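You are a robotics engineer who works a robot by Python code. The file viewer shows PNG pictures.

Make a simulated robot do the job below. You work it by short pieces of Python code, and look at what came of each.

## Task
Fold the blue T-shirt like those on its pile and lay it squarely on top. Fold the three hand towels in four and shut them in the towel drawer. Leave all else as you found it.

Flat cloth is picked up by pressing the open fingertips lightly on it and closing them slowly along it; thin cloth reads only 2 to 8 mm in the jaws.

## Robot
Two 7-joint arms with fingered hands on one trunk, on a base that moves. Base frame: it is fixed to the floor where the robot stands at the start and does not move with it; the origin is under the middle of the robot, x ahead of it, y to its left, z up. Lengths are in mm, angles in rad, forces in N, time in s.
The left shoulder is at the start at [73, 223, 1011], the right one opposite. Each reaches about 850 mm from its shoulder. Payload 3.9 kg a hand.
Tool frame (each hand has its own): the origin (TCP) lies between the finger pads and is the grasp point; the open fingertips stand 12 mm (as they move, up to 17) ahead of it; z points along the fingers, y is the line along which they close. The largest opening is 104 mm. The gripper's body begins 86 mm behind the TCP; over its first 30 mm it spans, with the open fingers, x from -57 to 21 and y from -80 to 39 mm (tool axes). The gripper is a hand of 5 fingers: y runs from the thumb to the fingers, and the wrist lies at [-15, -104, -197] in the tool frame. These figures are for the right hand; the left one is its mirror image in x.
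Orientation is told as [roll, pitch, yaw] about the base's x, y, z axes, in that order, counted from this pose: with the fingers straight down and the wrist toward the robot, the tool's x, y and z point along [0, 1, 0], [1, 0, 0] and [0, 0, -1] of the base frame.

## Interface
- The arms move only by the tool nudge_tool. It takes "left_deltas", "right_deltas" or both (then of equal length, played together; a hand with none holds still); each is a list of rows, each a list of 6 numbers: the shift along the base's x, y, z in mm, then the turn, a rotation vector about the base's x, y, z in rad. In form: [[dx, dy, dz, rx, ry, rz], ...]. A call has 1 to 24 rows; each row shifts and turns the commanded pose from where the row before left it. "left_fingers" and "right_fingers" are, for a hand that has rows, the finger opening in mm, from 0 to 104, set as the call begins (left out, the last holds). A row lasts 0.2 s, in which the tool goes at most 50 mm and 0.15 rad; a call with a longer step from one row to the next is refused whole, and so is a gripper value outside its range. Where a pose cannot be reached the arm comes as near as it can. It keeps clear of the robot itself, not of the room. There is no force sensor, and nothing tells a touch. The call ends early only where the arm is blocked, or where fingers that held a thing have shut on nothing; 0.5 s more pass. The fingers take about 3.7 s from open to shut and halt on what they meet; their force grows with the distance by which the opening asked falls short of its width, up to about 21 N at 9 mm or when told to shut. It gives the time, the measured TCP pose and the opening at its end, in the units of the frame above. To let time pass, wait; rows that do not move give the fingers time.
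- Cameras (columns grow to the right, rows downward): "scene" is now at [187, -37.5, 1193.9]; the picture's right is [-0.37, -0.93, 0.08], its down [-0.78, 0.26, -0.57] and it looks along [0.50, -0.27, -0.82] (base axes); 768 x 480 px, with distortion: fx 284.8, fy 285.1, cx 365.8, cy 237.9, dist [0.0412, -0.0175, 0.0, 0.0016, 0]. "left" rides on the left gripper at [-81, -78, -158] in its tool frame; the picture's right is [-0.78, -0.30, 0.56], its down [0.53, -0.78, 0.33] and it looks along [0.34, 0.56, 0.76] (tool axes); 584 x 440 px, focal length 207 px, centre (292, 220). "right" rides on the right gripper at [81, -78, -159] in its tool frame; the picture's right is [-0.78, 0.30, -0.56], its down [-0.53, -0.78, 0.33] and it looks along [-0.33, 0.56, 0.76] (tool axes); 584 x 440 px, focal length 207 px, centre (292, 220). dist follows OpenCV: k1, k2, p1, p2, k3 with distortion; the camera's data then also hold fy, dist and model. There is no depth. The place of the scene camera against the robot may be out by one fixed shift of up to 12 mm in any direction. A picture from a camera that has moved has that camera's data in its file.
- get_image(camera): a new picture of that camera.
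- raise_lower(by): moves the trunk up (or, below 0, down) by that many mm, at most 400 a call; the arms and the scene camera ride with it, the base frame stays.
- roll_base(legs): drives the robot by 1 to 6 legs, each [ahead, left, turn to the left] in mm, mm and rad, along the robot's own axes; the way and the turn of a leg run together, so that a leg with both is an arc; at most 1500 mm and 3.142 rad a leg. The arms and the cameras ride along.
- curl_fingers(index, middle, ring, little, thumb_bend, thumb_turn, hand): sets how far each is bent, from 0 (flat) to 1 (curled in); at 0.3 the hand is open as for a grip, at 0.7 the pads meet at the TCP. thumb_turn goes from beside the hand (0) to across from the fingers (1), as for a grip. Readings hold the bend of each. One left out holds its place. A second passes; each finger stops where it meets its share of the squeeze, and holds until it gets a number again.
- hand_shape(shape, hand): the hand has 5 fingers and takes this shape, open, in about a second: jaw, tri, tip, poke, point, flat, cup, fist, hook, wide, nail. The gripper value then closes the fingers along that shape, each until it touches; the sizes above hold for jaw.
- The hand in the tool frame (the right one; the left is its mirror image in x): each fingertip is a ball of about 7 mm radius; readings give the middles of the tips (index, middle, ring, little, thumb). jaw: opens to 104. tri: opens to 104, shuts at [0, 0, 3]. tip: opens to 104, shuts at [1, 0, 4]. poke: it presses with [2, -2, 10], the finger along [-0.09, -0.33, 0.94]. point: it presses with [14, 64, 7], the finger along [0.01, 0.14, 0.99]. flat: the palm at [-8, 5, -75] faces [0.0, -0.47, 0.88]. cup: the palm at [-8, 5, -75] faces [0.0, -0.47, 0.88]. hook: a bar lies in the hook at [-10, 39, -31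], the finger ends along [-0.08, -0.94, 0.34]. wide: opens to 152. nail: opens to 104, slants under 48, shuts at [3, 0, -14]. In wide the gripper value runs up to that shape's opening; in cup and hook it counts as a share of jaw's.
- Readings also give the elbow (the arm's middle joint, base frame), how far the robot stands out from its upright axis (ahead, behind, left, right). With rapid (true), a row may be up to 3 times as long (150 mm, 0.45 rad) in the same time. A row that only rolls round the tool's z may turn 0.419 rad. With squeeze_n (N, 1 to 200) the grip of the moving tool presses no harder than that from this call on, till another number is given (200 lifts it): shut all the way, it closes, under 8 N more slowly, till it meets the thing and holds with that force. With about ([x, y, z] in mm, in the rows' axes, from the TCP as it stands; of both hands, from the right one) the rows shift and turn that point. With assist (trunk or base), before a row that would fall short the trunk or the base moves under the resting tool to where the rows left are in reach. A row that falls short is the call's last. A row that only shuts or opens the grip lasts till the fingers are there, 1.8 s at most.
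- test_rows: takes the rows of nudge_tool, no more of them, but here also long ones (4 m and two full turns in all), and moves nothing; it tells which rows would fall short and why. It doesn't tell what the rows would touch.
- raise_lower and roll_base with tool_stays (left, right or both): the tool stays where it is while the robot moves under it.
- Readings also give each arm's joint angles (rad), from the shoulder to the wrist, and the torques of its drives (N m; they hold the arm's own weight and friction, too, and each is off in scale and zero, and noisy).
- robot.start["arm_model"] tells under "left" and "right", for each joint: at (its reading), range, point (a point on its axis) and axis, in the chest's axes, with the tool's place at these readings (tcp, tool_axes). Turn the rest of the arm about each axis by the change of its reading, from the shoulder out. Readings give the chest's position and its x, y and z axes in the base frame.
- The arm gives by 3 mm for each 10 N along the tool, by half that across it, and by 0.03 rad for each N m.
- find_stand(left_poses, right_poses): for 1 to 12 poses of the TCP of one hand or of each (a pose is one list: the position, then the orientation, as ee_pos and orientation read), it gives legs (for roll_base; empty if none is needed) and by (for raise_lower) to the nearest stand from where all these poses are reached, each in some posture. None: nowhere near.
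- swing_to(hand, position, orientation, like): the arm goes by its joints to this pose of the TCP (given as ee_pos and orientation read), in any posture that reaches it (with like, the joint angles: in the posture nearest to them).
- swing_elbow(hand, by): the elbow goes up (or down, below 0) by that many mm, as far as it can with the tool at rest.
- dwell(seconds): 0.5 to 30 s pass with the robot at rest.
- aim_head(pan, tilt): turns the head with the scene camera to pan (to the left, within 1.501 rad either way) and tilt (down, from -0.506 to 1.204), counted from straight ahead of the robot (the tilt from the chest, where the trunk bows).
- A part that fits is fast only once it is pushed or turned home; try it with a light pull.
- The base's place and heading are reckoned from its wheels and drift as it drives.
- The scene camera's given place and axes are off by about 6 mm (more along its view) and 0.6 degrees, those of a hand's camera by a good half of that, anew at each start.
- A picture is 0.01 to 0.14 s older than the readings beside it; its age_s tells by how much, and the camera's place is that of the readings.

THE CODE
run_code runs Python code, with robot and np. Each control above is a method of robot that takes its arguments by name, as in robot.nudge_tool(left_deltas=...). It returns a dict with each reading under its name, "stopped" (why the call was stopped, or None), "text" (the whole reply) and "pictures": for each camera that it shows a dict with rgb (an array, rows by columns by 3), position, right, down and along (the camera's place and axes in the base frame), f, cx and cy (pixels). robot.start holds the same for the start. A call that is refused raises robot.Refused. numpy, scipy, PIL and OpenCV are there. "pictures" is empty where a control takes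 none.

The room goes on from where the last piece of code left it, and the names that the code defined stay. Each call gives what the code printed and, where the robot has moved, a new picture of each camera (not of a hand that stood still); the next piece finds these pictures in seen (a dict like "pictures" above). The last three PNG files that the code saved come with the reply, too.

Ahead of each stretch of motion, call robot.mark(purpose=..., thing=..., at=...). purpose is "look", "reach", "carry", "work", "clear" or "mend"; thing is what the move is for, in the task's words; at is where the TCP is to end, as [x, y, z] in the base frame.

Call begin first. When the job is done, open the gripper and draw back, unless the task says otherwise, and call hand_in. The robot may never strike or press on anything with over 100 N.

Request:
begin()

```text
The code runs in /workdir/runs/start0.
time: 0.0
left_ee_pos: [590.4, 126.9, 892.9]
left_orientation: [0.002, 0.0, -0.002]
left_width: 103.6
left_shape: jaw
left_bend: [0.3, 0.3, 0.3, 0.3, 0.3, 0.97]
left_fingertips: [[-5.4, 58.4, 2.8], [11.1, 58.1, 4.8], [27.8, 59.5, 0.5], [43.0, 57.4, -18.7], [0.0, -59.1, 1.4]]
left_joint angles: [1.585, 0.565, -1.033, 1.787, 0.888, -1.696, 0.977]
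left_joint torques: [11.43, 1.13, 7.77, 1.46, -0.61, 0.32, -0.15]
left_elbow: [355.0, 384.0, 962.0]
right_ee_pos: [395.1, -383.8, 794.8]
right_orientation: [0.0, 0.002, 0.002]
right_width: 103.6
right_shape: jaw
right_bend: [0.3, 0.3, 0.3, 0.3, 0.3, 0.97]
right_fingertips: [[6.9, 58.1, 2.7], [-11.8, 59.2, 3.7], [-28.0, 59.8, 0.4], [-42.3, 57.6, -18.5], [-0.3, -59.0, 1.4]]
right_joint angles: [0.379, 2.084, -0.553, 2.358, 0.997, -0.506, 1.112]
right_joint torques: [5.01, 10.38, 5.43, -1.01, -0.3, 0.34, 0.04]
right_elbow: [66.0, -514.0, 1163.0]
trunk travel left (down, up): [-141.0, 251.0]
robot x, y, heading: [0.7, 1.6, -0.0]
stands out: [670.0, 440.0, 460.0, 590.0]
chest position: [35.9, -1.1, 1019.3]
chest axes: [[0.9748, 0.0003, -0.223], [0.0, 1.0, 0.0011], [0.223, -0.001, 0.9748]]
head pan, tilt: [-0.389, 0.759]
at 0 s; pictures: scene, right, left
```

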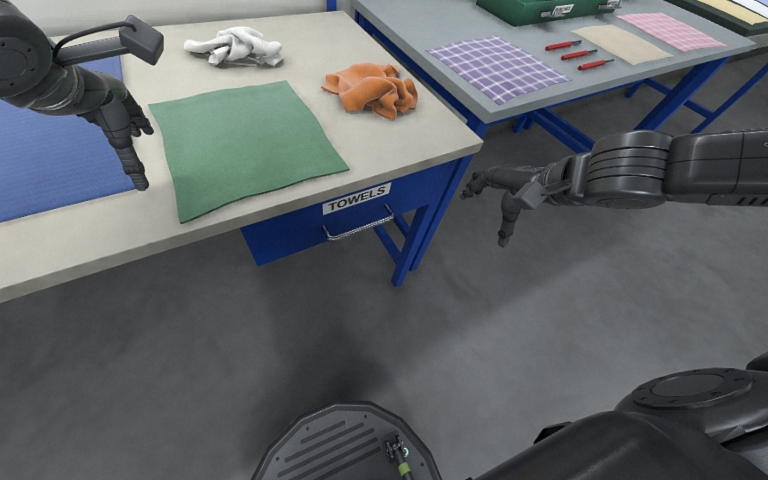

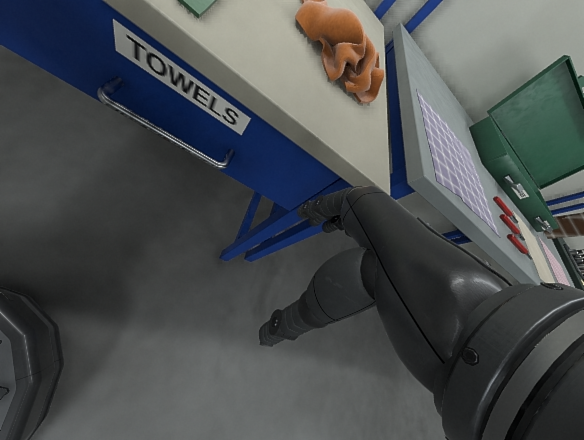

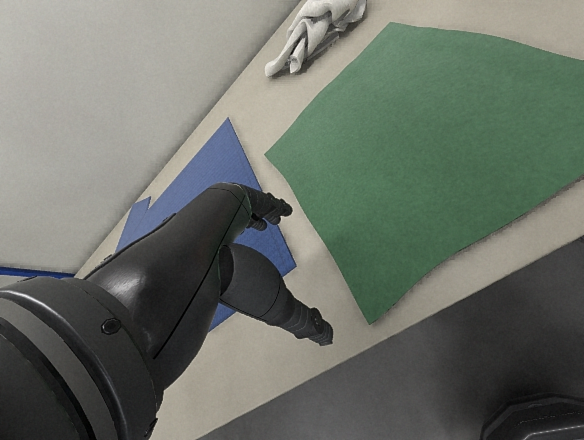

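```python
import numpy as np, cv2, json
from PIL import Image
s=robot.start
print(s.keys())
for k,v in s['pictures'].items():
    print(k,{a:(b if a!='rgb' else b.shape) for a,b in v.items()})
print(s['arm_model'])
P={}
P['s0']=s['pictures']
robot.mark(purpose="look",thing="blue T-shirt and its pile",at=[590,127,893])
r=robot.aim_head(pan=0.55,tilt=0.65)
print(r['text'])
P['s1']=r['pictures']
```

```text
dict_keys(['stopped', 'text', 'time', 'left_ee_pos', 'left_orientation', 'left_width', 'left_shape', 'left_bend', 'left_fingertips', 'left_joint angles', 'left_joint torques', 'left_elbow', 'right_ee_pos', 'right_orientation', 'right_width', 'right_shape', 'right_bend', 'right_fingertips', 'right_joint angles', 'right_joint torques', 'right_elbow', 'trunk travel left (down, up)', 'robot x, y, heading', 'stands out', 'chest position', 'chest axes', 'head pan, tilt', 'pictures', 'arm_model'])
scene {'position': array([ 187. ,  -37.5, 1193.9]), 'right': array([-0.3696, -0.9254,  0.0836]), 'down': array([-0.7823,  0.2614, -0.5654]), 'along': array([ 0.5014, -0.2744, -0.8205]), 'f': 284.8, 'cx': 365.8, 'cy': 237.9, 'fy': 285.1, 'dist': array([ 0.0412, -0.0175,  0.    ,  0.0016,  0.    ]), 'model': 'radial', 'age_s': 0.082, 'rgb': (480, 768, 3)}
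right {'position': array([ 317.3, -302.5,  953.6]), 'right': array([ 0.2975, -0.7755,  0.5568]), 'down': array([-0.7773, -0.5354, -0.3305]), 'along': array([ 0.5544, -0.3344, -0.7621]), 'f': 207.4, 'cx': 292.0, 'cy': 220.0, 'age_s': 0.064, 'rgb': (440, 584, 3)}
left {'position': array([ 511. ,   47.4, 1052.2]), 'right': array([-0.2979, -0.7746, -0.558 ]), 'down': array([-0.7758,  0.537 , -0.3312]), 'along': array([ 0.5561,  0.3343, -0.7609]), 'f': 207.4, 'cx': 292.0, 'cy': 220.0, 'age_s': 0.075, 'rgb': (440, 584, 3)}
{'left': {'at': [1.58563, 0.56618, -1.03341, 1.78739, 0.8889, -1.69629, 0.97686], 'range': [[-1.15192, 2.96706], [-0.40143, 2.56563], [-2.56563, 2.56563], [0.03491, 2.51327], [-2.86234, 2.86234], [-2.00713, 2.00713], [-3.00197, 3.00197]], 'point': [[38.2, 154.6, 0.2], [38.3, 224.1, 0.1], [121.2, 276.8, 1.4], [323.8, 385.3, 14.9], [367.4, 313.1, 66.3], [420.9, 143.9, 170.1], [463.0, 143.8, 134.8]], 'axis': [[-0.0002, -1.0, 0.0011], [-0.0165, 0.0011, 0.9999], [-0.8439, -0.5363, -0.0133], [0.2886, -0.433, -0.854], [-0.2602, 0.8229, -0.5052], [-0.5334, -0.5586, -0.6351], [-0.766, 0.0004, 0.6429]], 'slides': [False, False, False, False, False, False, False], 'tcp': [567.0, 128.8, 1.4], 'tool_axes': [[0.0011, 1.0, 0.0006], [0.9744, -0.0012, 0.2248], [0.2248, 0.0004, -0.9744]]}, 'right': {'at': [0.37943, 2.0834, -0.55292, 2.35777, 0.99588, -0.50667, 1.1109], 'range': [[-1.15192, 2.96706], [-0.40143, 2.56563], [-2.56563, 2.56563], [0.03491, 2.51327], [-2.86234, 2.86234], [-2.00713, 2.00713], [-3.00197, 3.00197]], 'point': [[38.2, -152.4, 0.5], [38.1, -222.0, 0.6], [20.2, -307.6, 45.4], [-2.5, -512.4, 147.9], [86.6, -486.3, 114.1], [252.6, -396.9, 32.0], [294.7, -397.0, -3.4]], 'axis': [[-0.0002, -1.0, 0.0011], [-0.9282, -0.0002, -0.372], [-0.1827, -0.8709, 0.4562],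 [0.2117, 0.4183, 0.8833], [0.8072, 0.4347, -0.3993], [0.5776, -0.4419, 0.6864], [0.765, -0.0007, -0.6441]], 'slides': [False, False, False, False, False, False, False], 'tcp': [398.5, -382.1, -136.9], 'tool_axes': [[-0.0009, 1.0, -0.0021], [0.9747, 0.0013, 0.2233], [0.2233, -0.0018, -0.9747]]}}
time: 1.6
left_ee_pos: [590.3, 127.2, 892.8]
left_orientation: [0.003, 0.0, -0.002]
left_width: 103.6
left_shape: jaw
left_bend: [0.3, 0.3, 0.3, 0.3, 0.3, 0.97]
left_fingertips: [[-5.4, 58.4, 2.8], [11.1, 58.1, 4.8], [27.8, 59.5, 0.5], [43.0, 57.4, -18.7], [0.0, -59.1, 1.4]]
left_joint angles: [1.587, 0.565, -1.033, 1.787, 0.888, -1.696, 0.976]
left_joint torques: [11.16, 1.71, 7.19, 1.64, -0.51, 0.31, -0.21]
left_elbow: [355.0, 384.0, 962.0]
right_ee_pos: [395.4, -383.9, 795.0]
right_orientation: [0.002, 0.002, 0.002]
right_width: 103.6
right_shape: jaw
right_bend: [0.3, 0.3, 0.3, 0.3, 0.3, 0.97]
right_fingertips: [[6.9, 58.1, 2.7], [-11.8, 59.2, 3.7], [-28.0, 59.8, 0.4], [-42.3, 57.6, -18.5], [-0.3, -59.0, 1.4]]
right_joint angles: [0.377, 2.084, -0.55, 2.356, 1.002, -0.504, 1.108]
right_joint torques: [4.87, 10.29, 5.33, -1.11, -0.26, 0.32, 0.02]
right_elbow: [67.0, -513.0, 1164.0]
trunk travel left (down, up): [-141.0, 251.0]
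robot x, y, heading: [0.7, 1.6, -0.0]
stands out: [670.0, 440.0, 460.0, 590.0]
chest position: [35.9, -1.1, 1019.3]
chest axes: [[0.9748, 0.0003, -0.223], [0.0, 1.0, 0.001], [0.223, -0.001, 0.9748]]
head pan, tilt: [0.55, 0.649]
at 2 s; pictures: scene
```

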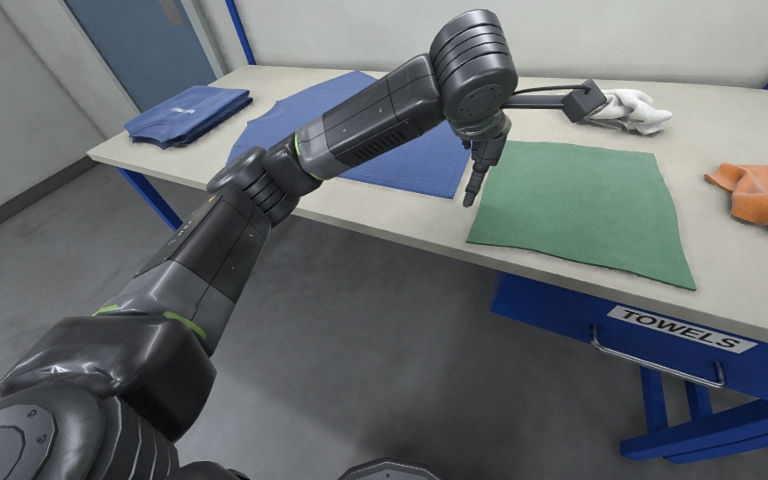

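```python
def ray(c,u,v):
    fx=c['f']; fy=c.get('fy',fx)
    if 'dist' in c and c['dist'] is not None:
        K=np.array([[fx,0,c['cx']],[0,fy,c['cy']],[0,0,1.]])
        p=cv2.undistortPoints(np.array([[[u,v]]],float),K,np.array(c['dist'],float))[0,0]
    else: p=[(u-c['cx'])/fx,(v-c['cy'])/fy]
    d=np.array(c['along'])+p[0]*np.array(c['right'])+p[1]*np.array(c['down'])
    return np.array(c['position'],float),d/np.linalg.norm(d)
def onz(c,u,v,z):
    o,d=ray(c,u,v); return o+d*(z-o[2])/d[2]
def proj(c,X):
    X=np.atleast_2d(np.array(X,float))-c['position']
    z=X@c['along']; x=X@c['right']/z; y=X@c['down']/z
    if 'dist' in c and c['dist'] is not None:
        k1,k2,p1,p2,k3=c['dist']; r2=x*x+y*y; g=1+k1*r2+k2*r2**2+k3*r2**3
        x,y=x*g+2*p1*x*y+p2*(r2+2*x*x), y*g+p1*(r2+2*y*y)+2*p2*x*y
    return np.stack([c['cx']+c['f']*x,c['cy']+c.get('fy',c['f'])*y],1),z
def tri(*obs):
    A=np.zeros((3,3));b=np.zeros(3);R=[]
    for c,u,v in obs:
        o,d=ray(c,u,v);M=np.eye(3)-np.outer(d,d);A+=M;b+=M@o;R.append((o,M))
    X=np.linalg.solve(A,b)
    return X.round(1),[round(float(np.linalg.norm(M@(X-o))),1) for o,M in R]
def crop(c,x0,y0,x1,y1,s,name):
    im=c['rgb'][y0:y1,x0:x1]
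    im=cv2.resize(im,None,fx=s,fy=s,interpolation=cv2.INTER_CUBIC).copy()
    st=10 if (x1-x0)<130 else 20 if (x1-x0)<300 else 50
    for x in range((x0//st+1)*st,x1,st):
        X=int((x-x0+.5)*s); cv2.line(im,(X,0),(X,8),(255,255,0),1); cv2.putText(im,str(x),(X-12,20),0,0.38,(255,255,0),1)
    for y in range((y0//st+1)*st,y1,st):
        Y=int((y-y0+.5)*s); cv2.line(im,(0,Y),(8,Y),(255,255,0),1); cv2.putText(im,str(y),(10,Y+4),0,0.38,(255,255,0),1)
    Image.fromarray(im).save(name)
def ortho(c,z,xr,yr,s=1.0,name=None,grid=50):
    # top view: up=+x, left=+y
    H=int((xr[1]-xr[0])*s);W=int((yr[1]-yr[0])*s)
    xs=xr[1]-(np.arange(H)+.5)/s; ys=yr[1]-(np.arange(W)+.5)/s
    XX,YY=np.meshgrid(xs,ys,indexing='ij')
    uv,d=proj(c,np.stack([XX.ravel(),YY.ravel(),np.full(XX.size,z)],1))
    Q=np.stack([XX.ravel(),YY.ravel(),np.full(XX.size,z)],1)-c['position']
    bad=(d<=1)|(np.hypot(Q@c['right'],Q@c['down'])>1.75*d)
    uv[bad]=-10
    im=cv2.remap(c['rgb'],uv[:,0].reshape(H,W).astype('f4'),uv[:,1].reshape(H,W).astype('f4'),cv2.INTER_CUBIC)
    if grid:
        ov=im.copy()
        for x in range(int(np.ceil(xr[0]/grid))*grid,int(xr[1]),grid):
            Y=int((xr[1]-x)*s); cv2.line(ov,(0,Y),(W,Y),(255,255,0),1)
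        for y in range(int(np.ceil(yr[0]/grid))*grid,int(yr[1]),grid):
            X=int((yr[1]-y)*s); cv2.line(ov,(X,0),(X,H),(255,255,0),1)
        im=cv2.addWeighted(im,.75,ov,.25,0)
        for x in range(int(np.ceil(xr[0]/grid))*grid,int(xr[1]),grid):
            cv2.putText(im,str(x),(2,int((xr[1]-x)*s)+4),0,0.4,(255,0,0),1)
        for y in range(int(np.ceil(yr[0]/grid))*grid,int(yr[1]),grid):
            cv2.putText(im,str(y),(int((yr[1]-y)*s)-14,12),0,0.4,(255,0,0),1)
    if name: Image.fromarray(im).save(name)
    return im
S0=P['s0']['scene'];L0=P['s0']['left'];R0=P['s0']['right'];S1=P['s1']['scene']
print(tri((S0,181,223),(L0,370,324),(S1,467,241)))
print(tri((S0,149,105),(L0,265,154)))
print(tri((S0,286,81),(L0,391,22),(S1,654,153)))
print(tri((S0,349,169),(R0,198,17),(S1,696,289)))
print('label',tri((S0,323,204),(R0,113,19)),tri((S0,391,182),(R0,250,118)))
print('tablecorner',tri((S0,483,141),(R0,389,196)))
crop(S1,80,40,420,220,4,'a.png')
crop(S0,130,0,500,280,3,'b.png')
```

```text
Traceback (most recent call last):
  File "code2", line 57, in <module>
    S0=P['s0']['scene'];L0=P['s0']['left'];R0=P['s0']['right'];S1=P['s1']['scene']
                                                                  ~~~~~~~^^^^^^^^^
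KeyError: 'scene'
at 2 s; pictures: none, as the robot has not moved
```

```python
def img(cam):
    r=robot.get_image(camera=cam); return r['pictures'][cam]
S1=img('scene')
S0=P['s0']['scene'];L0=P['s0']['left'];R0=P['s0']['right']
print(tri((S0,181,223),(L0,370,324),(S1,467,241)))
print(tri((S0,149,105),(L0,265,154)))
print(tri((S0,286,81),(L0,391,22),(S1,654,153)))
print(tri((S0,349,169),(R0,198,17),(S1,696,289)))
print('label',tri((S0,323,204),(R0,113,19)),tri((S0,391,182),(R0,250,118)))
print('tablecorner',tri((S0,483,141),(R0,389,196)))
crop(S1,80,40,420,220,4,'a.png')
crop(S0,130,0,500,280,3,'b.png')
```

```text
(array([522.9, 103. , 828.4]), [8.1, 5.8, 2.5])
(array([740.9, 113.8, 891.2]), [6.0, 6.0])
(array([ 928.2, -150.3,  802.4]), [5.5, 6.2, 2.2])
(array([ 576.6, -188.7,  810.1]), [6.8, 7.8, 3.0])
label (array([ 539.2, -127.7,  768. ]), [7.1, 7.1]) (array([ 558.2, -281.2,  765.6]), [6.3, 6.3])
tablecorner (array([ 606.9, -539.7,  784.3]), [3.1, 3.1])
at 2 s; pictures: a.png, b.png
```

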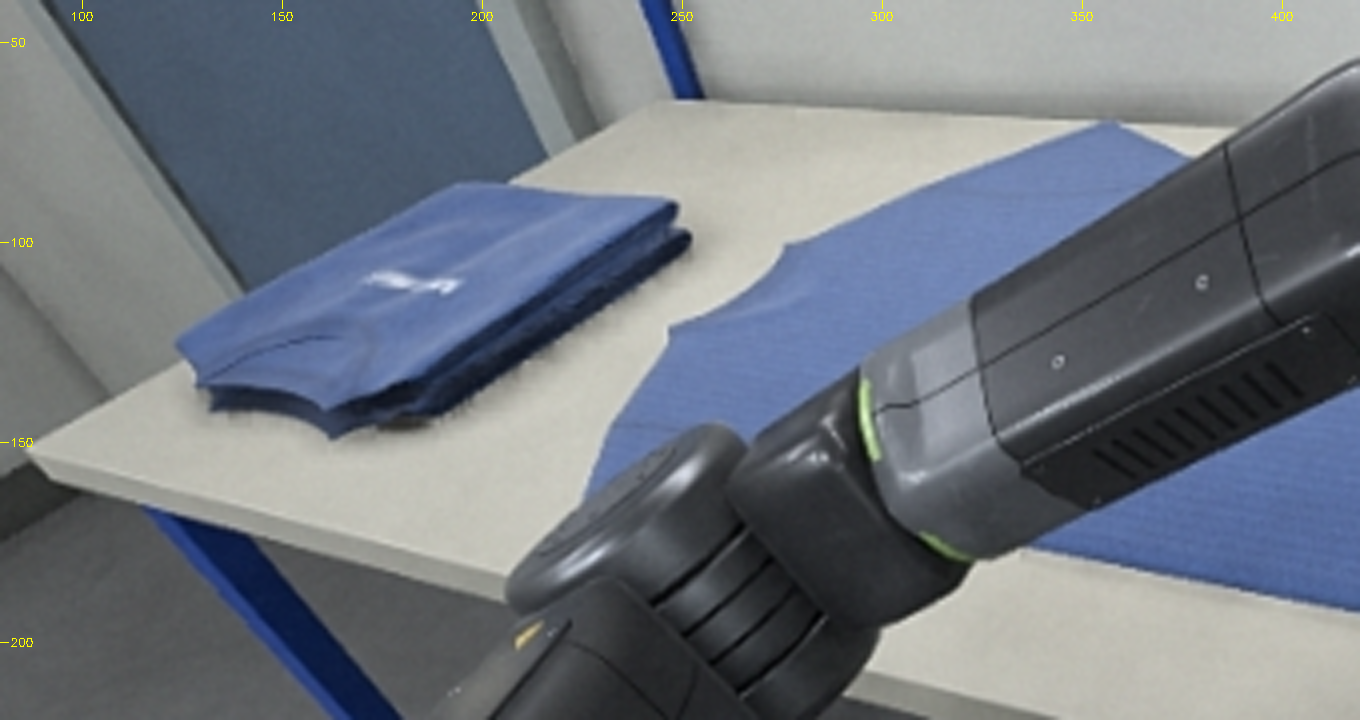

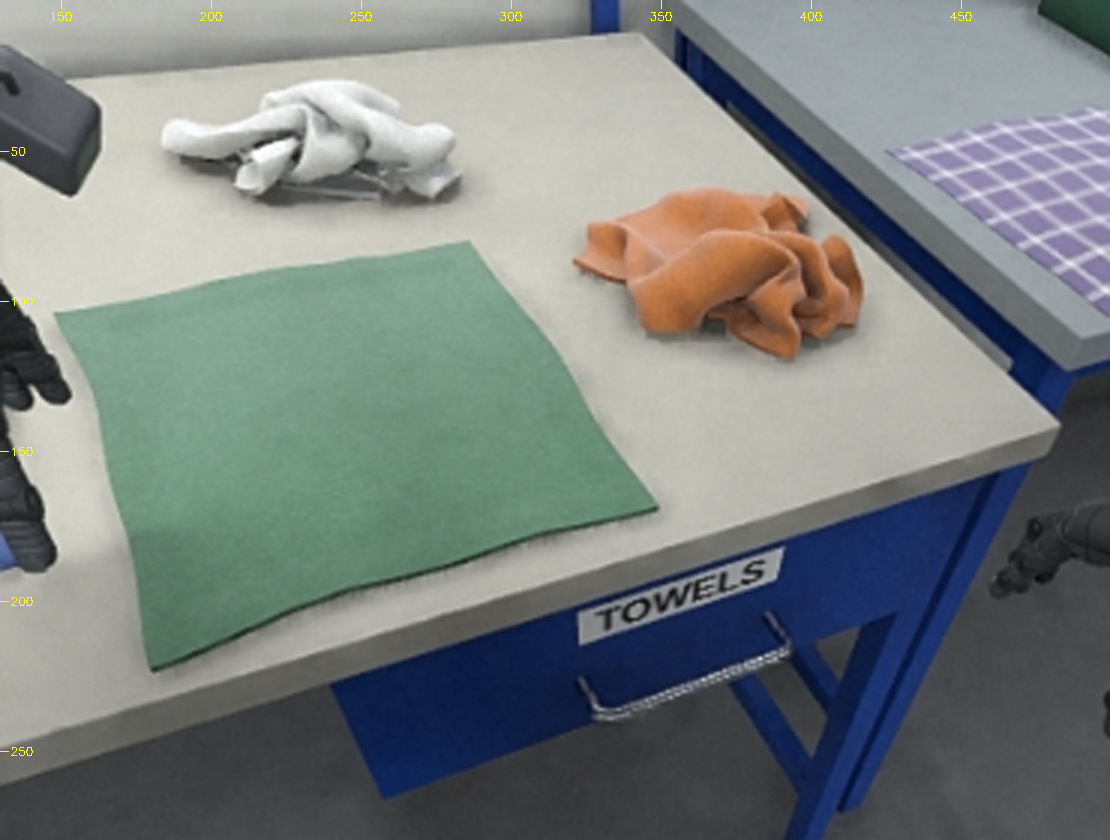

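```python
z=805
ortho(S1,z,(400,1300),(-600,1400),0.7,'a.png',100)
a=ortho(S0,z,(400,1300),(-650,450),0.7,None,100)
b=ortho(L0,z,(400,1300),(-650,450),0.7,None,100)
Image.fromarray(np.hstack([a,b])).save('b.png')
ortho(R0,z,(400,1300),(-650,450),0.7,'c.png',100);
```

```text
at 2 s; pictures: a.png, b.png, c.png
```

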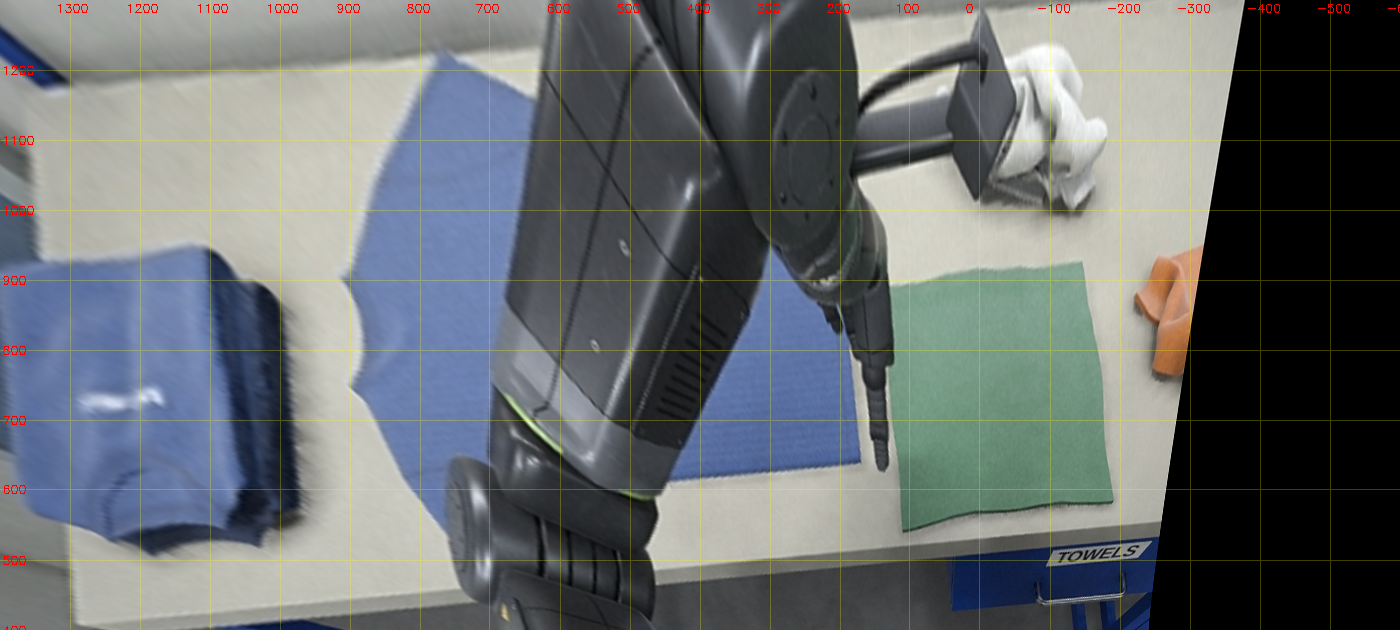

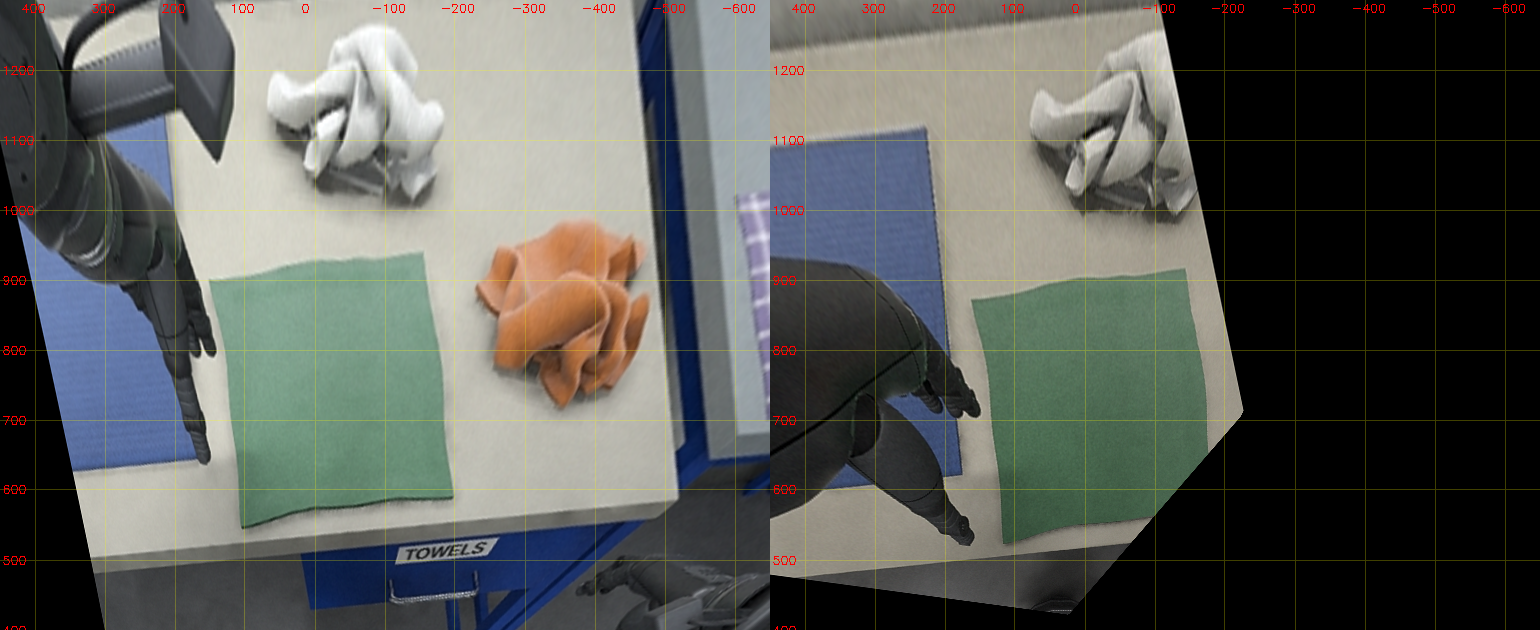

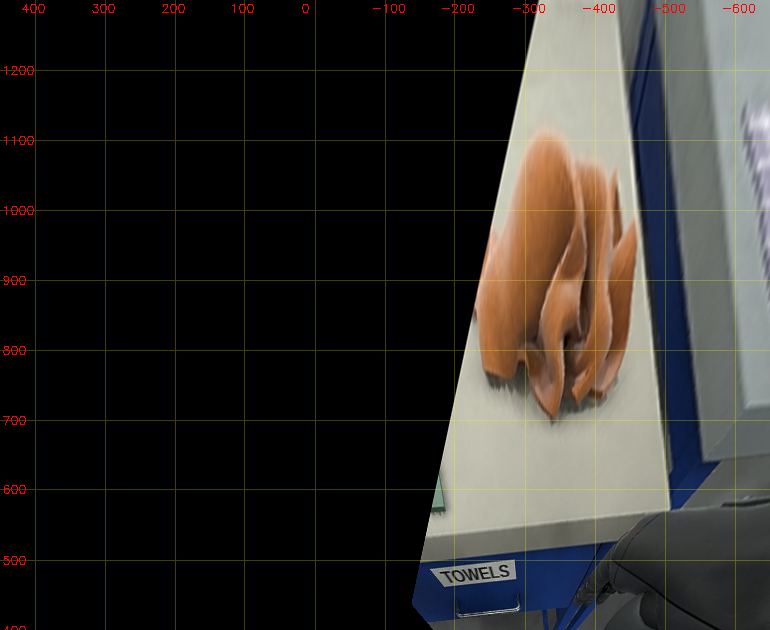

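```python
def Rpy(o):
    from scipy.spatial.transform import Rotation as Ro
    return Ro.from_euler('xyz',o).as_matrix()@np.array([[0,1,0],[1,0,0],[0,0,-1.]]).T
def tips(r,h):
    return np.array(r[h+'_ee_pos'])+np.array(r[h+'_fingertips'])@Rpy(r[h+'_orientation']).T
def patches(items,name,w=16,s=8,cols=5):
    out=[]
    for c,u,v in items:
        u=int(round(u));v=int(round(v))
        im=np.pad(c['rgb'],((w,w),(w,w),(0,0)))[v:v+2*w+1,u:u+2*w+1]
        im=cv2.resize(im,None,fx=s,fy=s,interpolation=cv2.INTER_CUBIC).copy()
        m=int((w+.5)*s)
        for k in range(-15,16,5):
            for j in range(-15,16,5):
                cv2.circle(im,(m+k*s,m+j*s),1 if (k or j) else 2,(255,0,0) if not(k or j) else (255,255,0),-1)
        cv2.putText(im,f"{u},{v}",(3,14),0,0.5,(255,0,255),1); out.append(im)
    while len(out)%cols: out.append(out[0]*0)
    Image.fromarray(np.vstack([np.hstack(out[i:i+cols]) for i in range(0,len(out),cols)])).save(name)
tl=tips(s,'left');tr=tips(s,'right')
print(tl,tr)
it=[(S0,*proj(S0,tl[4])[0][0]),(S0,*proj(S0,tl[0])[0][0]),(S0,*proj(S0,tr[4])[0][0]),(S0,*proj(S0,tr[0])[0][0]),(S1,*proj(S1,tl[4])[0][0]),
(L0,*proj(L0,tl[4])[0][0]),(L0,*proj(L0,tl[0])[0][0]),(R0,*proj(R0,tr[4])[0][0]),(R0,*proj(R0,tr[0])[0][0])]
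print([ (round(a[1],1),round(a[2],1)) for a in it])
patches(it,'a.png')
patches([(S0,181,223),(L0,370,324),(S1,467,241),(S0,149,105),(L0,265,154),(S0,286,81),(L0,391,22),(S1,654,153),(S0,349,169),(R0,198,17),(S1,696,289),(S0,483,141),(R0,389,196),(S1,453,198),(L0,297,267),(S0,323,204),(R0,113,19),(S0,391,182),(R0,250,118),(S1,616,305)],'b.png')
```

```text
[[648.78909443 121.38882166 890.08920561]
 [648.52210294 137.89335565 888.12220959]
 [649.95548285 154.58188888 892.45560096]
 [647.88581017 169.74762818 911.68596254]
 [531.3001238  127.02099991 891.5000028 ]] [[ 453.18056762 -376.78382491  791.98380548]
 [ 454.3159632  -395.48159152  790.98160748]
 [ 454.95496077 -411.68034592  794.28040088]
 [ 452.82136945 -425.98464171  813.18476308]
 [ 336.09803601 -384.21800469  793.51800272]]
[(np.float64(131.0), np.float64(195.1)), (np.float64(138.6), np.float64(139.7)), (np.float64(499.9), np.float64(248.9)), (np.float64(459.6), np.float64(202.0)), (np.float64(460.8), np.float64(205.6)), (np.float64(320.4), np.float64(323.9)), (np.float64(284.7), np.float64(207.6)), (np.float64(265.8), np.float64(326.5)), (np.float64(299.5), np.float64(208.5))]
at 2 s; pictures: a.png, b.png
```

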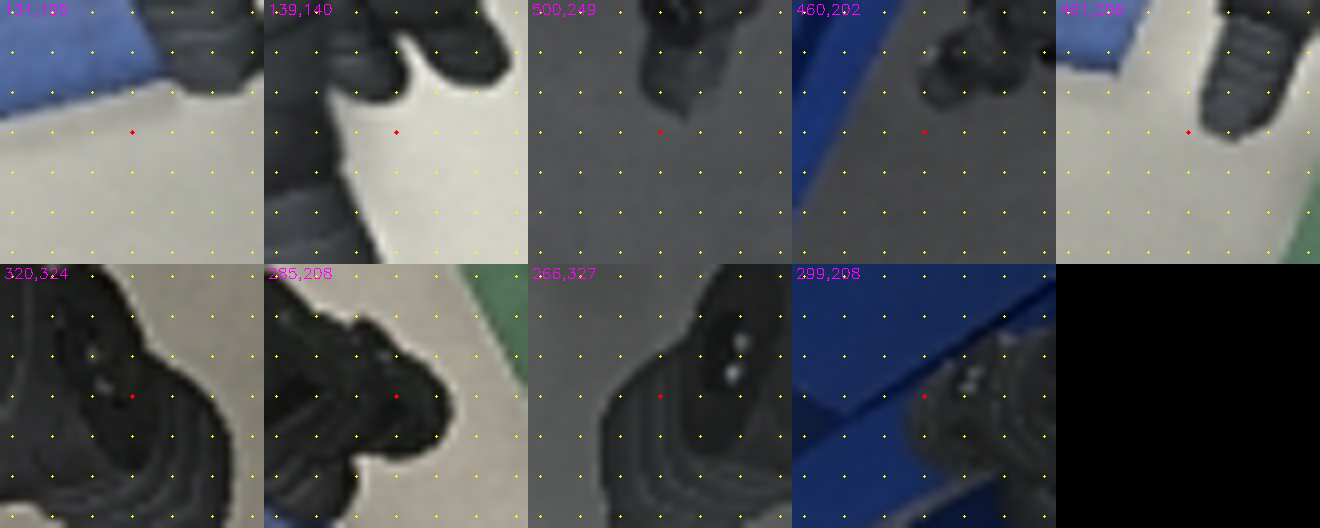

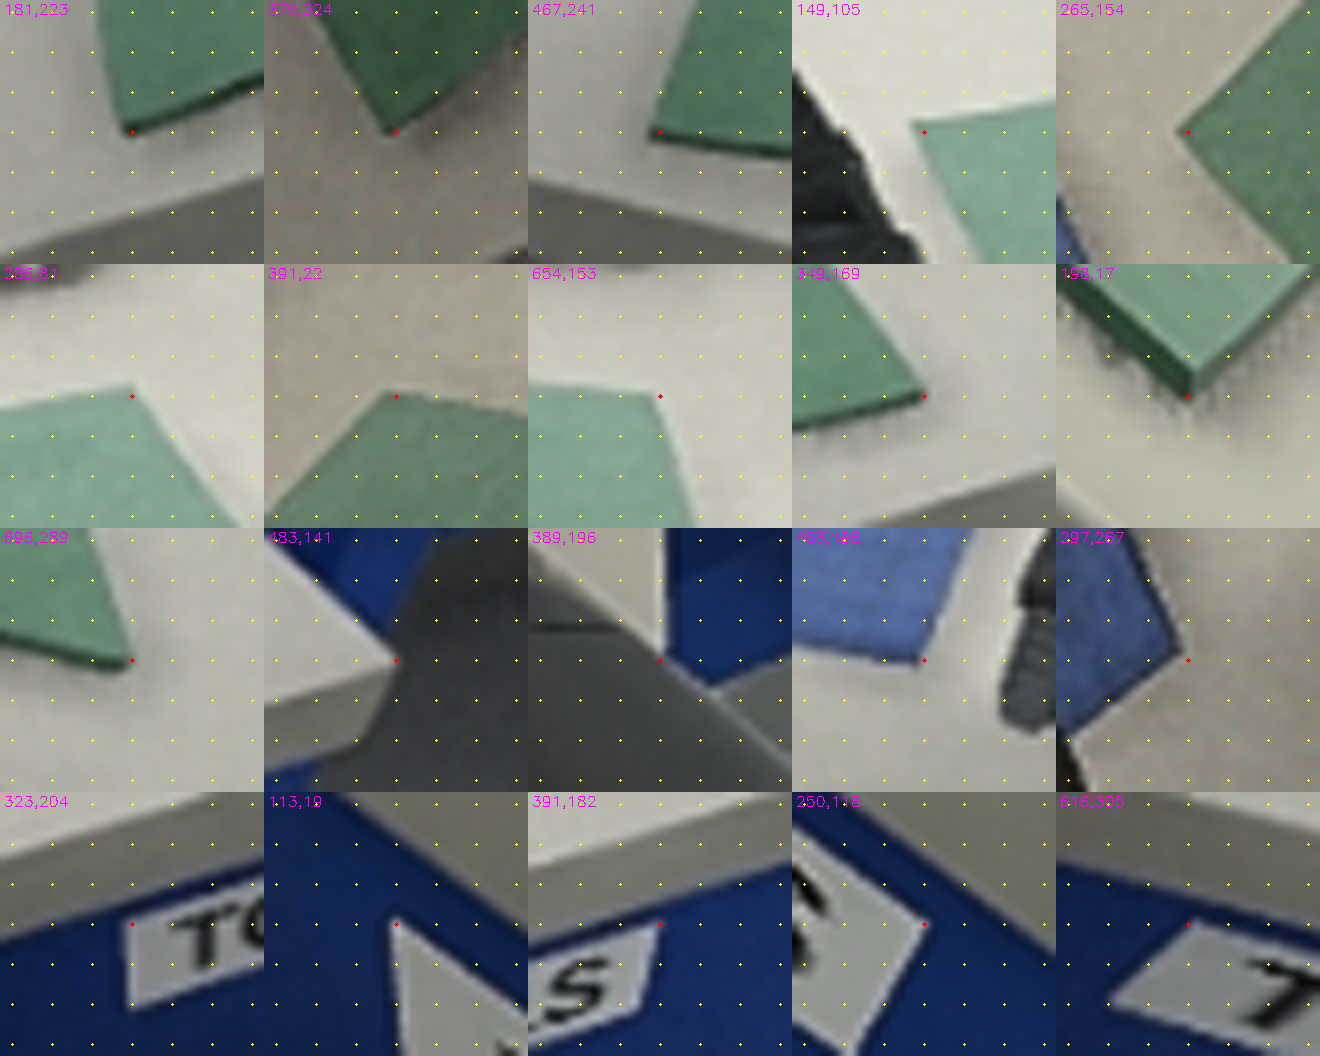

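```python
from scipy.spatial.transform import Rotation as Ro
from scipy.optimize import least_squares
CAL={'scene':np.zeros(9),'left':np.zeros(9),'right':np.zeros(9)}
def fix(c,name,cal=None,head=0.0):
    p=(cal or CAL)[name]
    R=np.stack([c['right'],c['down'],c['along']],1)
    R2=R@Ro.from_rotvec(p[3:6]).as_matrix()
    d=dict(c); d['position']=np.array(c['position'])+R@p[:3]+Ro.from_euler('z',head).as_matrix()@p[6:9]
    d['right'],d['down'],d['along']=R2.T
    return d
CAMS={'S0':(S0,'scene',0),'S1':(S1,'scene',0),'L0':(L0,'left',0),'R0':(R0,'right',0)}
# points: (kind, obs) kind: 'towel' z=zt+4, 'shirt' z=zt+2, 'top', 'free', or known xyz
PTS=[('towel',[('S0',180.2,222),('L0',369.3,323.8),('S1',465.8,240.5)]),
('towel',[('S0',147.5,103.7),('L0',263.8,154)]),
('towel',[('S0',286,79.7),('L0',390,21.3),('S1',653,152.8)]),
('towel',[('S0',349,168.4),('R0',198.5,13.7),('S1',696,288.7)]),
('top',[('S0',483,140.7),('R0',389.5,196.5)]),
('shirt',[('S1',452.4,198.2),('L0',296.3,265.7)]),
('free',[('S0',322,203.7),('R0',112.4,18),('S1',616.3,304.5)]),
('free',[('S0',391,181.5),('R0',250.3,118.3)]),
('free',[('S0',322.7,214.7),('S1',606.3,314.7)]),
(tl[4],[('S0',141.5,184.7),('S1',467,201.8)]),
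(tl[0],[('S0',148,129.5),('L0',285.3,209)]),
(tr[4],[('S0',502.6,241.5)]),
(tr[0],[('S0',462.7,195.7),('R0',303.3,209)]),
]
def bundle(PTS,CAMS,verbose=True):
    unk=[i for i,p in enumerate(PTS) if isinstance(p[0],str)]
    x0=[0]*21+[800.]
    for i in unk:
        k,ob=PTS[i]; x0+=list(onz(CAMS[ob[0][0]][0],ob[0][1],ob[0][2],800 if k!='free' else 760))
    def unpack(x): return {'scene':x[:9],'left':np.r_[x[9:15],0,0,0],'right':np.r_[x[15:21],0,0,0]}
    def f(x):
        cal=unpack(x); r=list(x[:9]/np.array([3.5,3.5,5,.007,.007,.007,6,6,6]))
        for o in (9,15): r+=list(x[o:o+6]/np.array([2,2,3,.004,.004,.004]))
        C={k:fix(v[0],v[1],cal,v[2]) for k,v in CAMS.items()}
        for i,(k,ob) in enumerate(PTS):
            if i in unk:
                j=22+3*unk.index(i); X=x[j:j+3]; sg=.5
                if k!='free': r.append((X[2]-x[21]-{'towel':4,'shirt':2,'top':0}[k])/1.0)
            else: X=k; sg=1.3
            for cn,u,v in ob: r+=list((proj(C[cn],X)[0][0]-[u,v])/sg)
        return np.array(r)
    so=least_squares(f,x0,x_scale='jac')
    cov=np.linalg.inv(so.jac.T@so.jac)
    if verbose:
        np.set_printoptions(precision=3,suppress=True,linewidth=150)
        print(unpack(so.x),'zt',so.x[21],'+-',cov[21,21]**.5,'cost',so.cost); print(so.x[22:].reshape(-1,3).round(1)); print(so.fun.round(1))
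    return unpack(so.x),so.x[21]
CAL,ZT=bundle(PTS,CAMS)
```

```text
{'scene': array([ 0.072,  4.504, -5.142, -0.004,  0.004, -0.005, -5.446, 11.687, -2.669]), 'left': array([-0.128, -1.592,  3.285, -0.   , -0.002,  0.002,  0.   ,  0.   ,  0.   ]), 'right': array([-2.106, -1.52 , -1.019,  0.003, -0.001, -0.002,  0.   ,  0.   ,  0.   ])} zt 804.5746563041191 +- 2.0133096111379962 cost 13.836362755124982
[[ 526.4  115.2  808.6]
 [ 867.   160.2  808.6]
 [ 908.8 -138.2  808.6]
 [ 570.4 -182.5  808.8]
 [ 572.8 -505.7  804. ]
 [ 623.8  174.2  806.7]
 [ 540.3 -116.8  758.6]
 [ 557.2 -275.7  759.1]
 [ 534.5 -115.3  732.6]]
[ 0.   1.3 -1.  -0.6  0.6 -0.7 -0.9  1.9 -0.4 -0.1 -0.8  1.1 -0.  -0.4  0.5 -1.1 -0.8 -0.3  0.8 -0.2 -0.5  0.  -0.5  0.6  0.2 -0.2  0.5 -0.2  0.1
 -0.   0.4 -0.2 -0.3 -0.  -0.1 -0.   0.2  0.4  0.3 -0.5  0.3  0.5 -0.7  0.   0.  -0.5  0.4 -0.5  0.9  0.8  0.2 -1.   0.2 -0.   0.5 -0.2 -0.2  0.2
  0.5  0.  -0.1  0.1 -0.3  0.  -0.  -0.   0.  -0.  -0.3 -0.1  0.2  0.  -0.9  0.4 -0.6 -0.5  0.5 -0.2 -0.1 -1.1 -0.7 -0.8 -0.5 -1.3  1.2]
at 2 s; pictures: none, as the robot has not moved
```

```python
ZT=805.
s0=fix(S0,'scene');s1=fix(S1,'scene');l0=fix(L0,'left');r0=fix(R0,'right')
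for n,c,u,v in [('FR',s0,483,140.7),('BR',s0,343,10.5),('FL',s1,86,151.5),('BL',s1,246,64.5),('e',s0,0,289),('e',s1,767,328),('e',s1,300,208),('back',s1,767,89)]:
    print(n,onz(c,u,v,ZT).round(1))
for z in (200,250,300,350): print('base front',z,onz(s0,352,403,z).round(),onz(s1,390,458,z).round(),onz(r0,62,370,z).round())
AM=s['arm_model']
def fk(h,q):
    m=AM[h]; R=np.eye(3); t=np.zeros(3); pts=[];axs=[]
    for i in range(7):
        a=np.array(m['axis'][i]);a=a/np.linalg.norm(a);p=np.array(m['point'][i])
        pts.append(R@p+t);axs.append(R@a)
        Ri=Ro.from_rotvec(a*(q[i]-m['at'][i])).as_matrix()
        t=t+R@(p-Ri@p);R=R@Ri
    return R@np.array(m['tcp'])+t,R@np.array(m['tool_axes']).T,np.array(pts),np.array(axs)
for h in ('left','right'):
    p,R,pts,_=fk(h,s[h+'_joint angles']); C=np.array(s['chest axes']).T
    print(C@p+s['chest position'],np.linalg.norm(np.diff(pts,axis=0),axis=1))
    print(fk(h,[0,0,0,0,0,0,0])[2].round(),fk(h,[0,0,0,0,0,0,0])[0])
print(robot.find_stand(left_poses=[[1060,760,815,0,0,0.09],[600,760,815,0,0,0.09]],right_poses=[[1080,240,815,0,0,0.09],[640,200,815,0,0,0.09]]))
```

```text
FR [ 573.4 -504.4  805. ]
BR [1310.9 -426.4  805. ]
FL [ 390.  1261.3  805. ]
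BL [1127.3 1321.7  805. ]
e [484.  329.1 805. ]
e [ 545.1 -253.6  805. ]
e [470.9 453.9 805. ]
back [1311.8 -375.3  805. ]
base front 200 [231. -96. 200.] [219. 138. 200.] [ 161. -236.  200.]
base front 250 [228. -93. 250.] [217. 135. 250.] [ 171. -240.  250.]
base front 300 [225. -89. 300.] [215. 131. 300.] [ 182. -244.  300.]
base front 350 [223. -85. 350.] [213. 127. 350.] [ 192. -248.  350.]
[589.034 127.37  894.273] [ 69.5    98.241 230.22   98.771 205.585  54.941]
[[  38.  155.    0.]
 [  38.  224.    0.]
 [  38.  224.  -98.]
 [  59.  224. -328.]
 [  39.  224. -424.]
 [  39.  223. -630.]
 [  39.  223. -685.]] [   4.374  208.296 -850.273]
[ 393.621 -382.758  796.487] [ 69.6    98.259 230.14   98.805 205.642  55.005]
[[  38. -152.    0.]
 [  38. -222.    1.]
 [  38. -222.  -98.]
 [  59. -222. -327.]
 [  39. -222. -424.]
 [  39. -223. -629.]
 [  39. -223. -684.]] [   4.344 -207.887 -849.766]
{'stopped': None, 'text': 'legs: [[450.0, 525.0, 0.0], [0.0, 0.0, 0.262]]\nby: 200.0', 'legs': [[450.0, 525.0, 0.0], [0.0, 0.0, 0.262]], 'by': 200.0, 'pictures': {}}
at 2 s; pictures: scene
```

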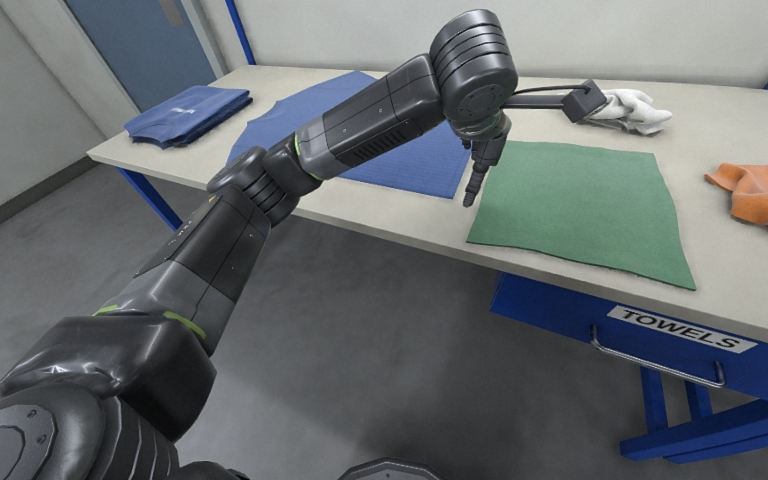

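```python
R0T=np.array([[0,1,0],[1,0,0],[0,0,-1.]]).T
def rod(a,t):
    K=np.array([[0,-a[2],a[1]],[a[2],0,-a[0]],[-a[1],a[0],0]]); return np.eye(3)+np.sin(t)*K+(1-np.cos(t))*K@K
MM={h:dict(ax=np.array([np.array(a)/np.linalg.norm(a) for a in AM[h]['axis']]),pt=np.array(AM[h]['point']),at=np.array(AM[h]['at']),rg=np.array(AM[h]['range']),tcp=np.array(AM[h]['tcp']),R=np.array(AM[h]['tool_axes']).T) for h in AM}
def fk(h,q):
    m=MM[h]; R=np.eye(3); t=np.zeros(3); pts=np.zeros((7,3));axs=np.zeros((7,3))
    for i in range(7):
        a=m['ax'][i];p=m['pt'][i]; pts[i]=R@p+t;axs[i]=R@a
        Ri=rod(a,q[i]-m['at'][i]); t=t+R@(p-Ri@p);R=R@Ri
    return R@m['tcp']+t,R@m['R'],pts,axs
def ik(h,p,R,q0,n=60,mar=0.04):
    q=np.array(q0,float);rg=MM[h]['rg'];lo=rg[:,0]+mar;hi=rg[:,1]-mar
    for it in range(n):
        P_,R_,pts,axs=fk(h,q)
        e=np.r_[(p-P_)/300,cv2.Rodrigues(R@R_.T)[0].ravel()]
        if np.linalg.norm(e)<2e-3: break
        J=np.vstack([np.cross(axs,P_-pts).T/300,axs.T])
        for k in range(3):
            dq=J.T@np.linalg.solve(J@J.T+2e-3*np.eye(6),e)
            b=((q<=lo+1e-6)&(dq<0))|((q>=hi-1e-6)&(dq>0))
            if not b.any(): break
            J[:,b]=0
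        m=np.abs(dq).max()
        if m>.3:dq*=.3/m
        q=np.clip(q+dq,lo,hi)
    return q,np.linalg.norm(e),pts
rng=np.random.default_rng(0)
def reach(h,p,R,cp,tilt,tries=4):
    C=Ro.from_euler('y',tilt).as_matrix()
    seeds=[s['left_joint angles'],s['right_joint angles'],[0.5,0.8,-0.8,1.5,0.8,-0.8,0.8],[1.3,1.2,-1.2,.8,1.2,-.8,.8]]
    for q0 in seeds[:tries]:
        q,e,pts=ik(h,C.T@(np.array(p)-cp),C.T@R,q0,40)
        if e<5e-3 and (C@pts[3]+cp)[2]>880: return q
    return None
import time;t=time.time()
for cp,tilt in [([36,0,1019],.225),([36,0,1120],.2),([36,0,1220],.1)]:
  for pit in (0,-0.5):
    print(cp,pit)
    for x in range(950,250,-75):
        print(x,''.join('#' if reach('right',[x,y,817],Rpy([0,pit,0]),np.array(cp),tilt,3) is not None else '.' for y in range(300,-601,-100)))
print(time.time()-t)
```

```text
[36, 0, 1019] 0
950 ..........
875 ..........
800 ....###...
725 ..#######.
650 ..########
575 .#########
500 .#########
425 .#########
350 .###...###
275 ..#.....##
[36, 0, 1019] -0.5
950 ..........
875 ....###...
800 ..#######.
725 ..########
650 .#########
575 .#########
500 .#########
425 ..##...###
350 ........##
275 ........##
[36, 0, 1120] 0
950 ..........
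875 ..........
800 .....#....
725 ...######.
650 ..########
575 .#########
500 .#########
425 .#########
350 .###...###
275 ..##....##
[36, 0, 1120] -0.5
950 ..........
875 ..........
800 ...#####..
725 ..#######.
650 .#########
575 .#########
500 .#########
425 .####.####
350 .......###
275 .......###
[36, 0, 1220] 0
950 ..........
875 ..........
800 ..........
725 ...#####..
650 ..#######.
575 ..########
500 .#########
425 .#########
350 .#########
275 .####..###
[36, 0, 1220] -0.5
950 ..........
875 ..........
800 ....###...
725 ..#######.
650 ..########
575 .#########
500 .#########
425 .#########
350 .#########
275 .#########
6.270259141921997
at 2 s; pictures: none, as the robot has not moved
```

```python
from scipy.interpolate import PchipInterpolator
TF={'o':np.array([573.4,-504.4,0]),'a':0.1035}
def Rz(a): return Ro.from_euler('z',a).as_matrix()
def T2B(p): return TF['o']+np.array(p,float)@Rz(TF['a']).T
def B2T(p): return (np.array(p,float)-TF['o'])@Rz(TF['a'])
def OT(yaw=0,pitch=0,roll=0): # orientation in the table frame
    return Rpy([roll,pitch,yaw])
ST={'r':r}
def upd(r):
    if 'left_ee_pos' in r: ST['r']=r
    return r
def pose(h):
    r=ST['r']; return B2T(r[h+'_ee_pos']),Rz(-TF['a'])@Rpy(r[h+'_orientation'])
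def eul(R): return Ro.from_matrix(R@R0T.T).as_euler('xyz')
def show(r=None):
    r=r or ST['r']
    print('t',r['time'],'stopped',r['stopped'])
    for h in('left','right'):
        p,R=pose(h); print(h,p.round(1),eul(R).round(2),'w',r[h+'_width'],'q',r[h+'_joint angles'],'el',B2T(r[h+'_elbow']).round(),'tq',r[h+'_joint torques'])
    b=r['robot x, y, heading']; print('base',B2T([b[0],b[1],0]).round(),round(b[2]-TF['a'],3),'chest',B2T(r['chest position']).round(),'tilt',round(np.arcsin(r['chest axes'][2][0]*np.cos(b[2])+r['chest axes'][2][1]*np.sin(b[2])),3),r['trunk travel left (down, up)'])
def plan(L=None,R=None,v=40,w=0.12,n=None,ease=True):
    # L,R: lists of waypoints (pos, rot or None) in the table frame, equal count; returns sampled poses
    W={}
    for h,wp in(('left',L),('right',R)):
        if wp is None: continue
        p0,R_=pose(h); ps=[p0];Rs=[R_]
        for a in wp:
            if isinstance(a,tuple): ps.append(np.array(a[0],float));Rs.append(a[1])
            else: ps.append(np.array(a,float));Rs.append(Rs[-1])
        W[h]=(np.array(ps),Rs)
    m=len(next(iter(W.values()))[0])
    d=np.zeros(m-1)
    for h,(ps,Rs) in W.items():
        for i in range(m-1):
            d[i]=max(d[i],np.linalg.norm(ps[i+1]-ps[i])/v,Ro.from_matrix(Rs[i+1]@Rs[i].T).magnitude()/w,.05)
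    tt=np.r_[0,np.cumsum(d)]
    N=n or max(1,int(np.ceil(tt[-1]*(1.15 if ease else 1))))
    while True:
        u=np.linspace(0,1,N+1)
        if ease and N>3:
            k=np.minimum(1,np.minimum(np.arange(N)+1,np.arange(N)[::-1]+1)/2.2); u=np.r_[0,np.cumsum(k)]/k.sum()
        u=u*tt[-1]; out={};ok=True
        for h,(ps,Rs) in W.items():
            P_=PchipInterpolator(tt,ps)(u)
            from scipy.spatial.transform import Slerp
            RR=Slerp(tt,Ro.from_matrix(np.array(Rs)))(np.clip(u,0,tt[-1])).as_matrix()
            rows=[np.r_[Rz(TF['a'])@(P_[i+1]-P_[i]),Rz(TF['a'])@Ro.from_matrix(RR[i+1]@RR[i].T).as_rotvec()] for i in range(N)]
            rows=np.array(rows)
            if np.linalg.norm(rows[:,:3],axis=1).max()>49.5 or np.linalg.norm(rows[:,3:],axis=1).max()>.148: ok=False
            out[h]=rows
        if ok: return out
        N+=1
def test(pl):
    N=len(next(iter(pl.values())))
    k=int(np.ceil(N/24)); kw={}
    for h,rows in pl.items():
        rr=[]
        for i in range(0,N,k):
            ch=rows[i:i+k]; R_=Ro.identity()
            for c in ch: R_=Ro.from_rotvec(c[3:])*R_
            rr.append(np.r_[ch[:,:3].sum(0),R_.as_rotvec()].tolist())
        kw[h+'_deltas']=rr
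    r=robot.test_rows(**kw); print('N',N,r['text']); return r
def run(pl,lf=None,rf=None,quiet=False,**kw):
    N=len(next(iter(pl.values()))); k=int(np.ceil(N/24)); per=int(np.ceil(N/k))
    for i in range(0,N,per):
        a={h+'_deltas':np.array(rows[i:i+per]).tolist() for h,rows in pl.items()}
        if i==0:
            if lf is not None:a['left_fingers']=lf
            if rf is not None:a['right_fingers']=rf
        r=upd(robot.nudge_tool(**a,**kw))
        if r['stopped']: print('STOPPED',r['text']); break
    if not quiet: show()
    return r
def mark(purpose,thing,at): robot.mark(purpose=purpose,thing=thing,at=[float(x) for x in T2B(at).round()])
def drive(X,Y,head=0.0,**kw):
    b=ST['r']['robot x, y, heading']; tgt=T2B([X,Y,0]); d=Rz(-b[2])@(tgt-[b[0],b[1],0]); th=TF['a']+head-b[2]
    if abs(th)>1e-3:
        M=np.array([[np.sin(th),-(1-np.cos(th))],[1-np.cos(th),np.sin(th)]])/th; d=np.linalg.solve(M,d[:2])
    r=upd(robot.roll_base(legs=[[float(d[0]),float(d[1]),float(th)]],**kw)); show(); return r
def cam(name):
    c=fix(img(name),name,None,ST['r']['robot x, y, heading'][2]); c['B']={k:c[k].copy() for k in('position','right','down','along')}
    return toT(c)
def toT(c):
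    c=dict(c);B=c.get('B',c);c['B']={k:np.array(B[k]).copy() for k in('position','right','down','along')}
    c['position']=B2T(c['B']['position'])
    for k in('right','down','along'): c[k]=c['B'][k]@Rz(TF['a'])
    return c
show()
ortho(toT(s1),ZT,(-100,800),(300,1900),0.8,'a.png',100)
pl=plan(L=[(B2T([440,330,950]),Rz(-TF['a'])@OT())],R=[(B2T([440,-330,950]),Rz(-TF['a'])@OT())])
test(pl)
```

```text
t 1.6 stopped None
left [ 82.1 626.5 892.8] [ 0.   -0.   -0.11] w 103.6 q [1.587, 0.565, -1.033, 1.787, 0.888, -1.696, 0.976] el [-125.  906.  962.] tq [11.16, 1.71, 7.19, 1.64, -0.51, 0.31, -0.21]
right [-164.6  138.2  795. ] [ 0.   0.  -0.1] w 103.6 q [0.377, 2.084, -0.55, 2.356, 1.002, -0.504, 1.108] el [-505.   44. 1164.] tq [4.87, 10.29, 5.33, -1.11, -0.26, 0.32, 0.02]
base [-517.  562.    0.] -0.103 chest [-483.  556. 1019.] tilt 0.225 [-141.0, 251.0]
N 8 every row is in reach
left fingertips at the last pose, as now bent (base frame): [[497.0, 324.0, 948.0], [498.0, 341.0, 947.0], [499.0, 358.0, 951.0], [496.0, 373.0, 970.0], [380.0, 330.0, 949.0]]
right fingertips at the last pose, as now bent (base frame): [[497.0, -323.0, 948.0], [498.0, -340.0, 947.0], [498.0, -357.0, 951.0], [496.0, -372.0, 970.0], [380.0, -329.0, 949.0]]
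at 2 s; pictures: scene, a.png
```

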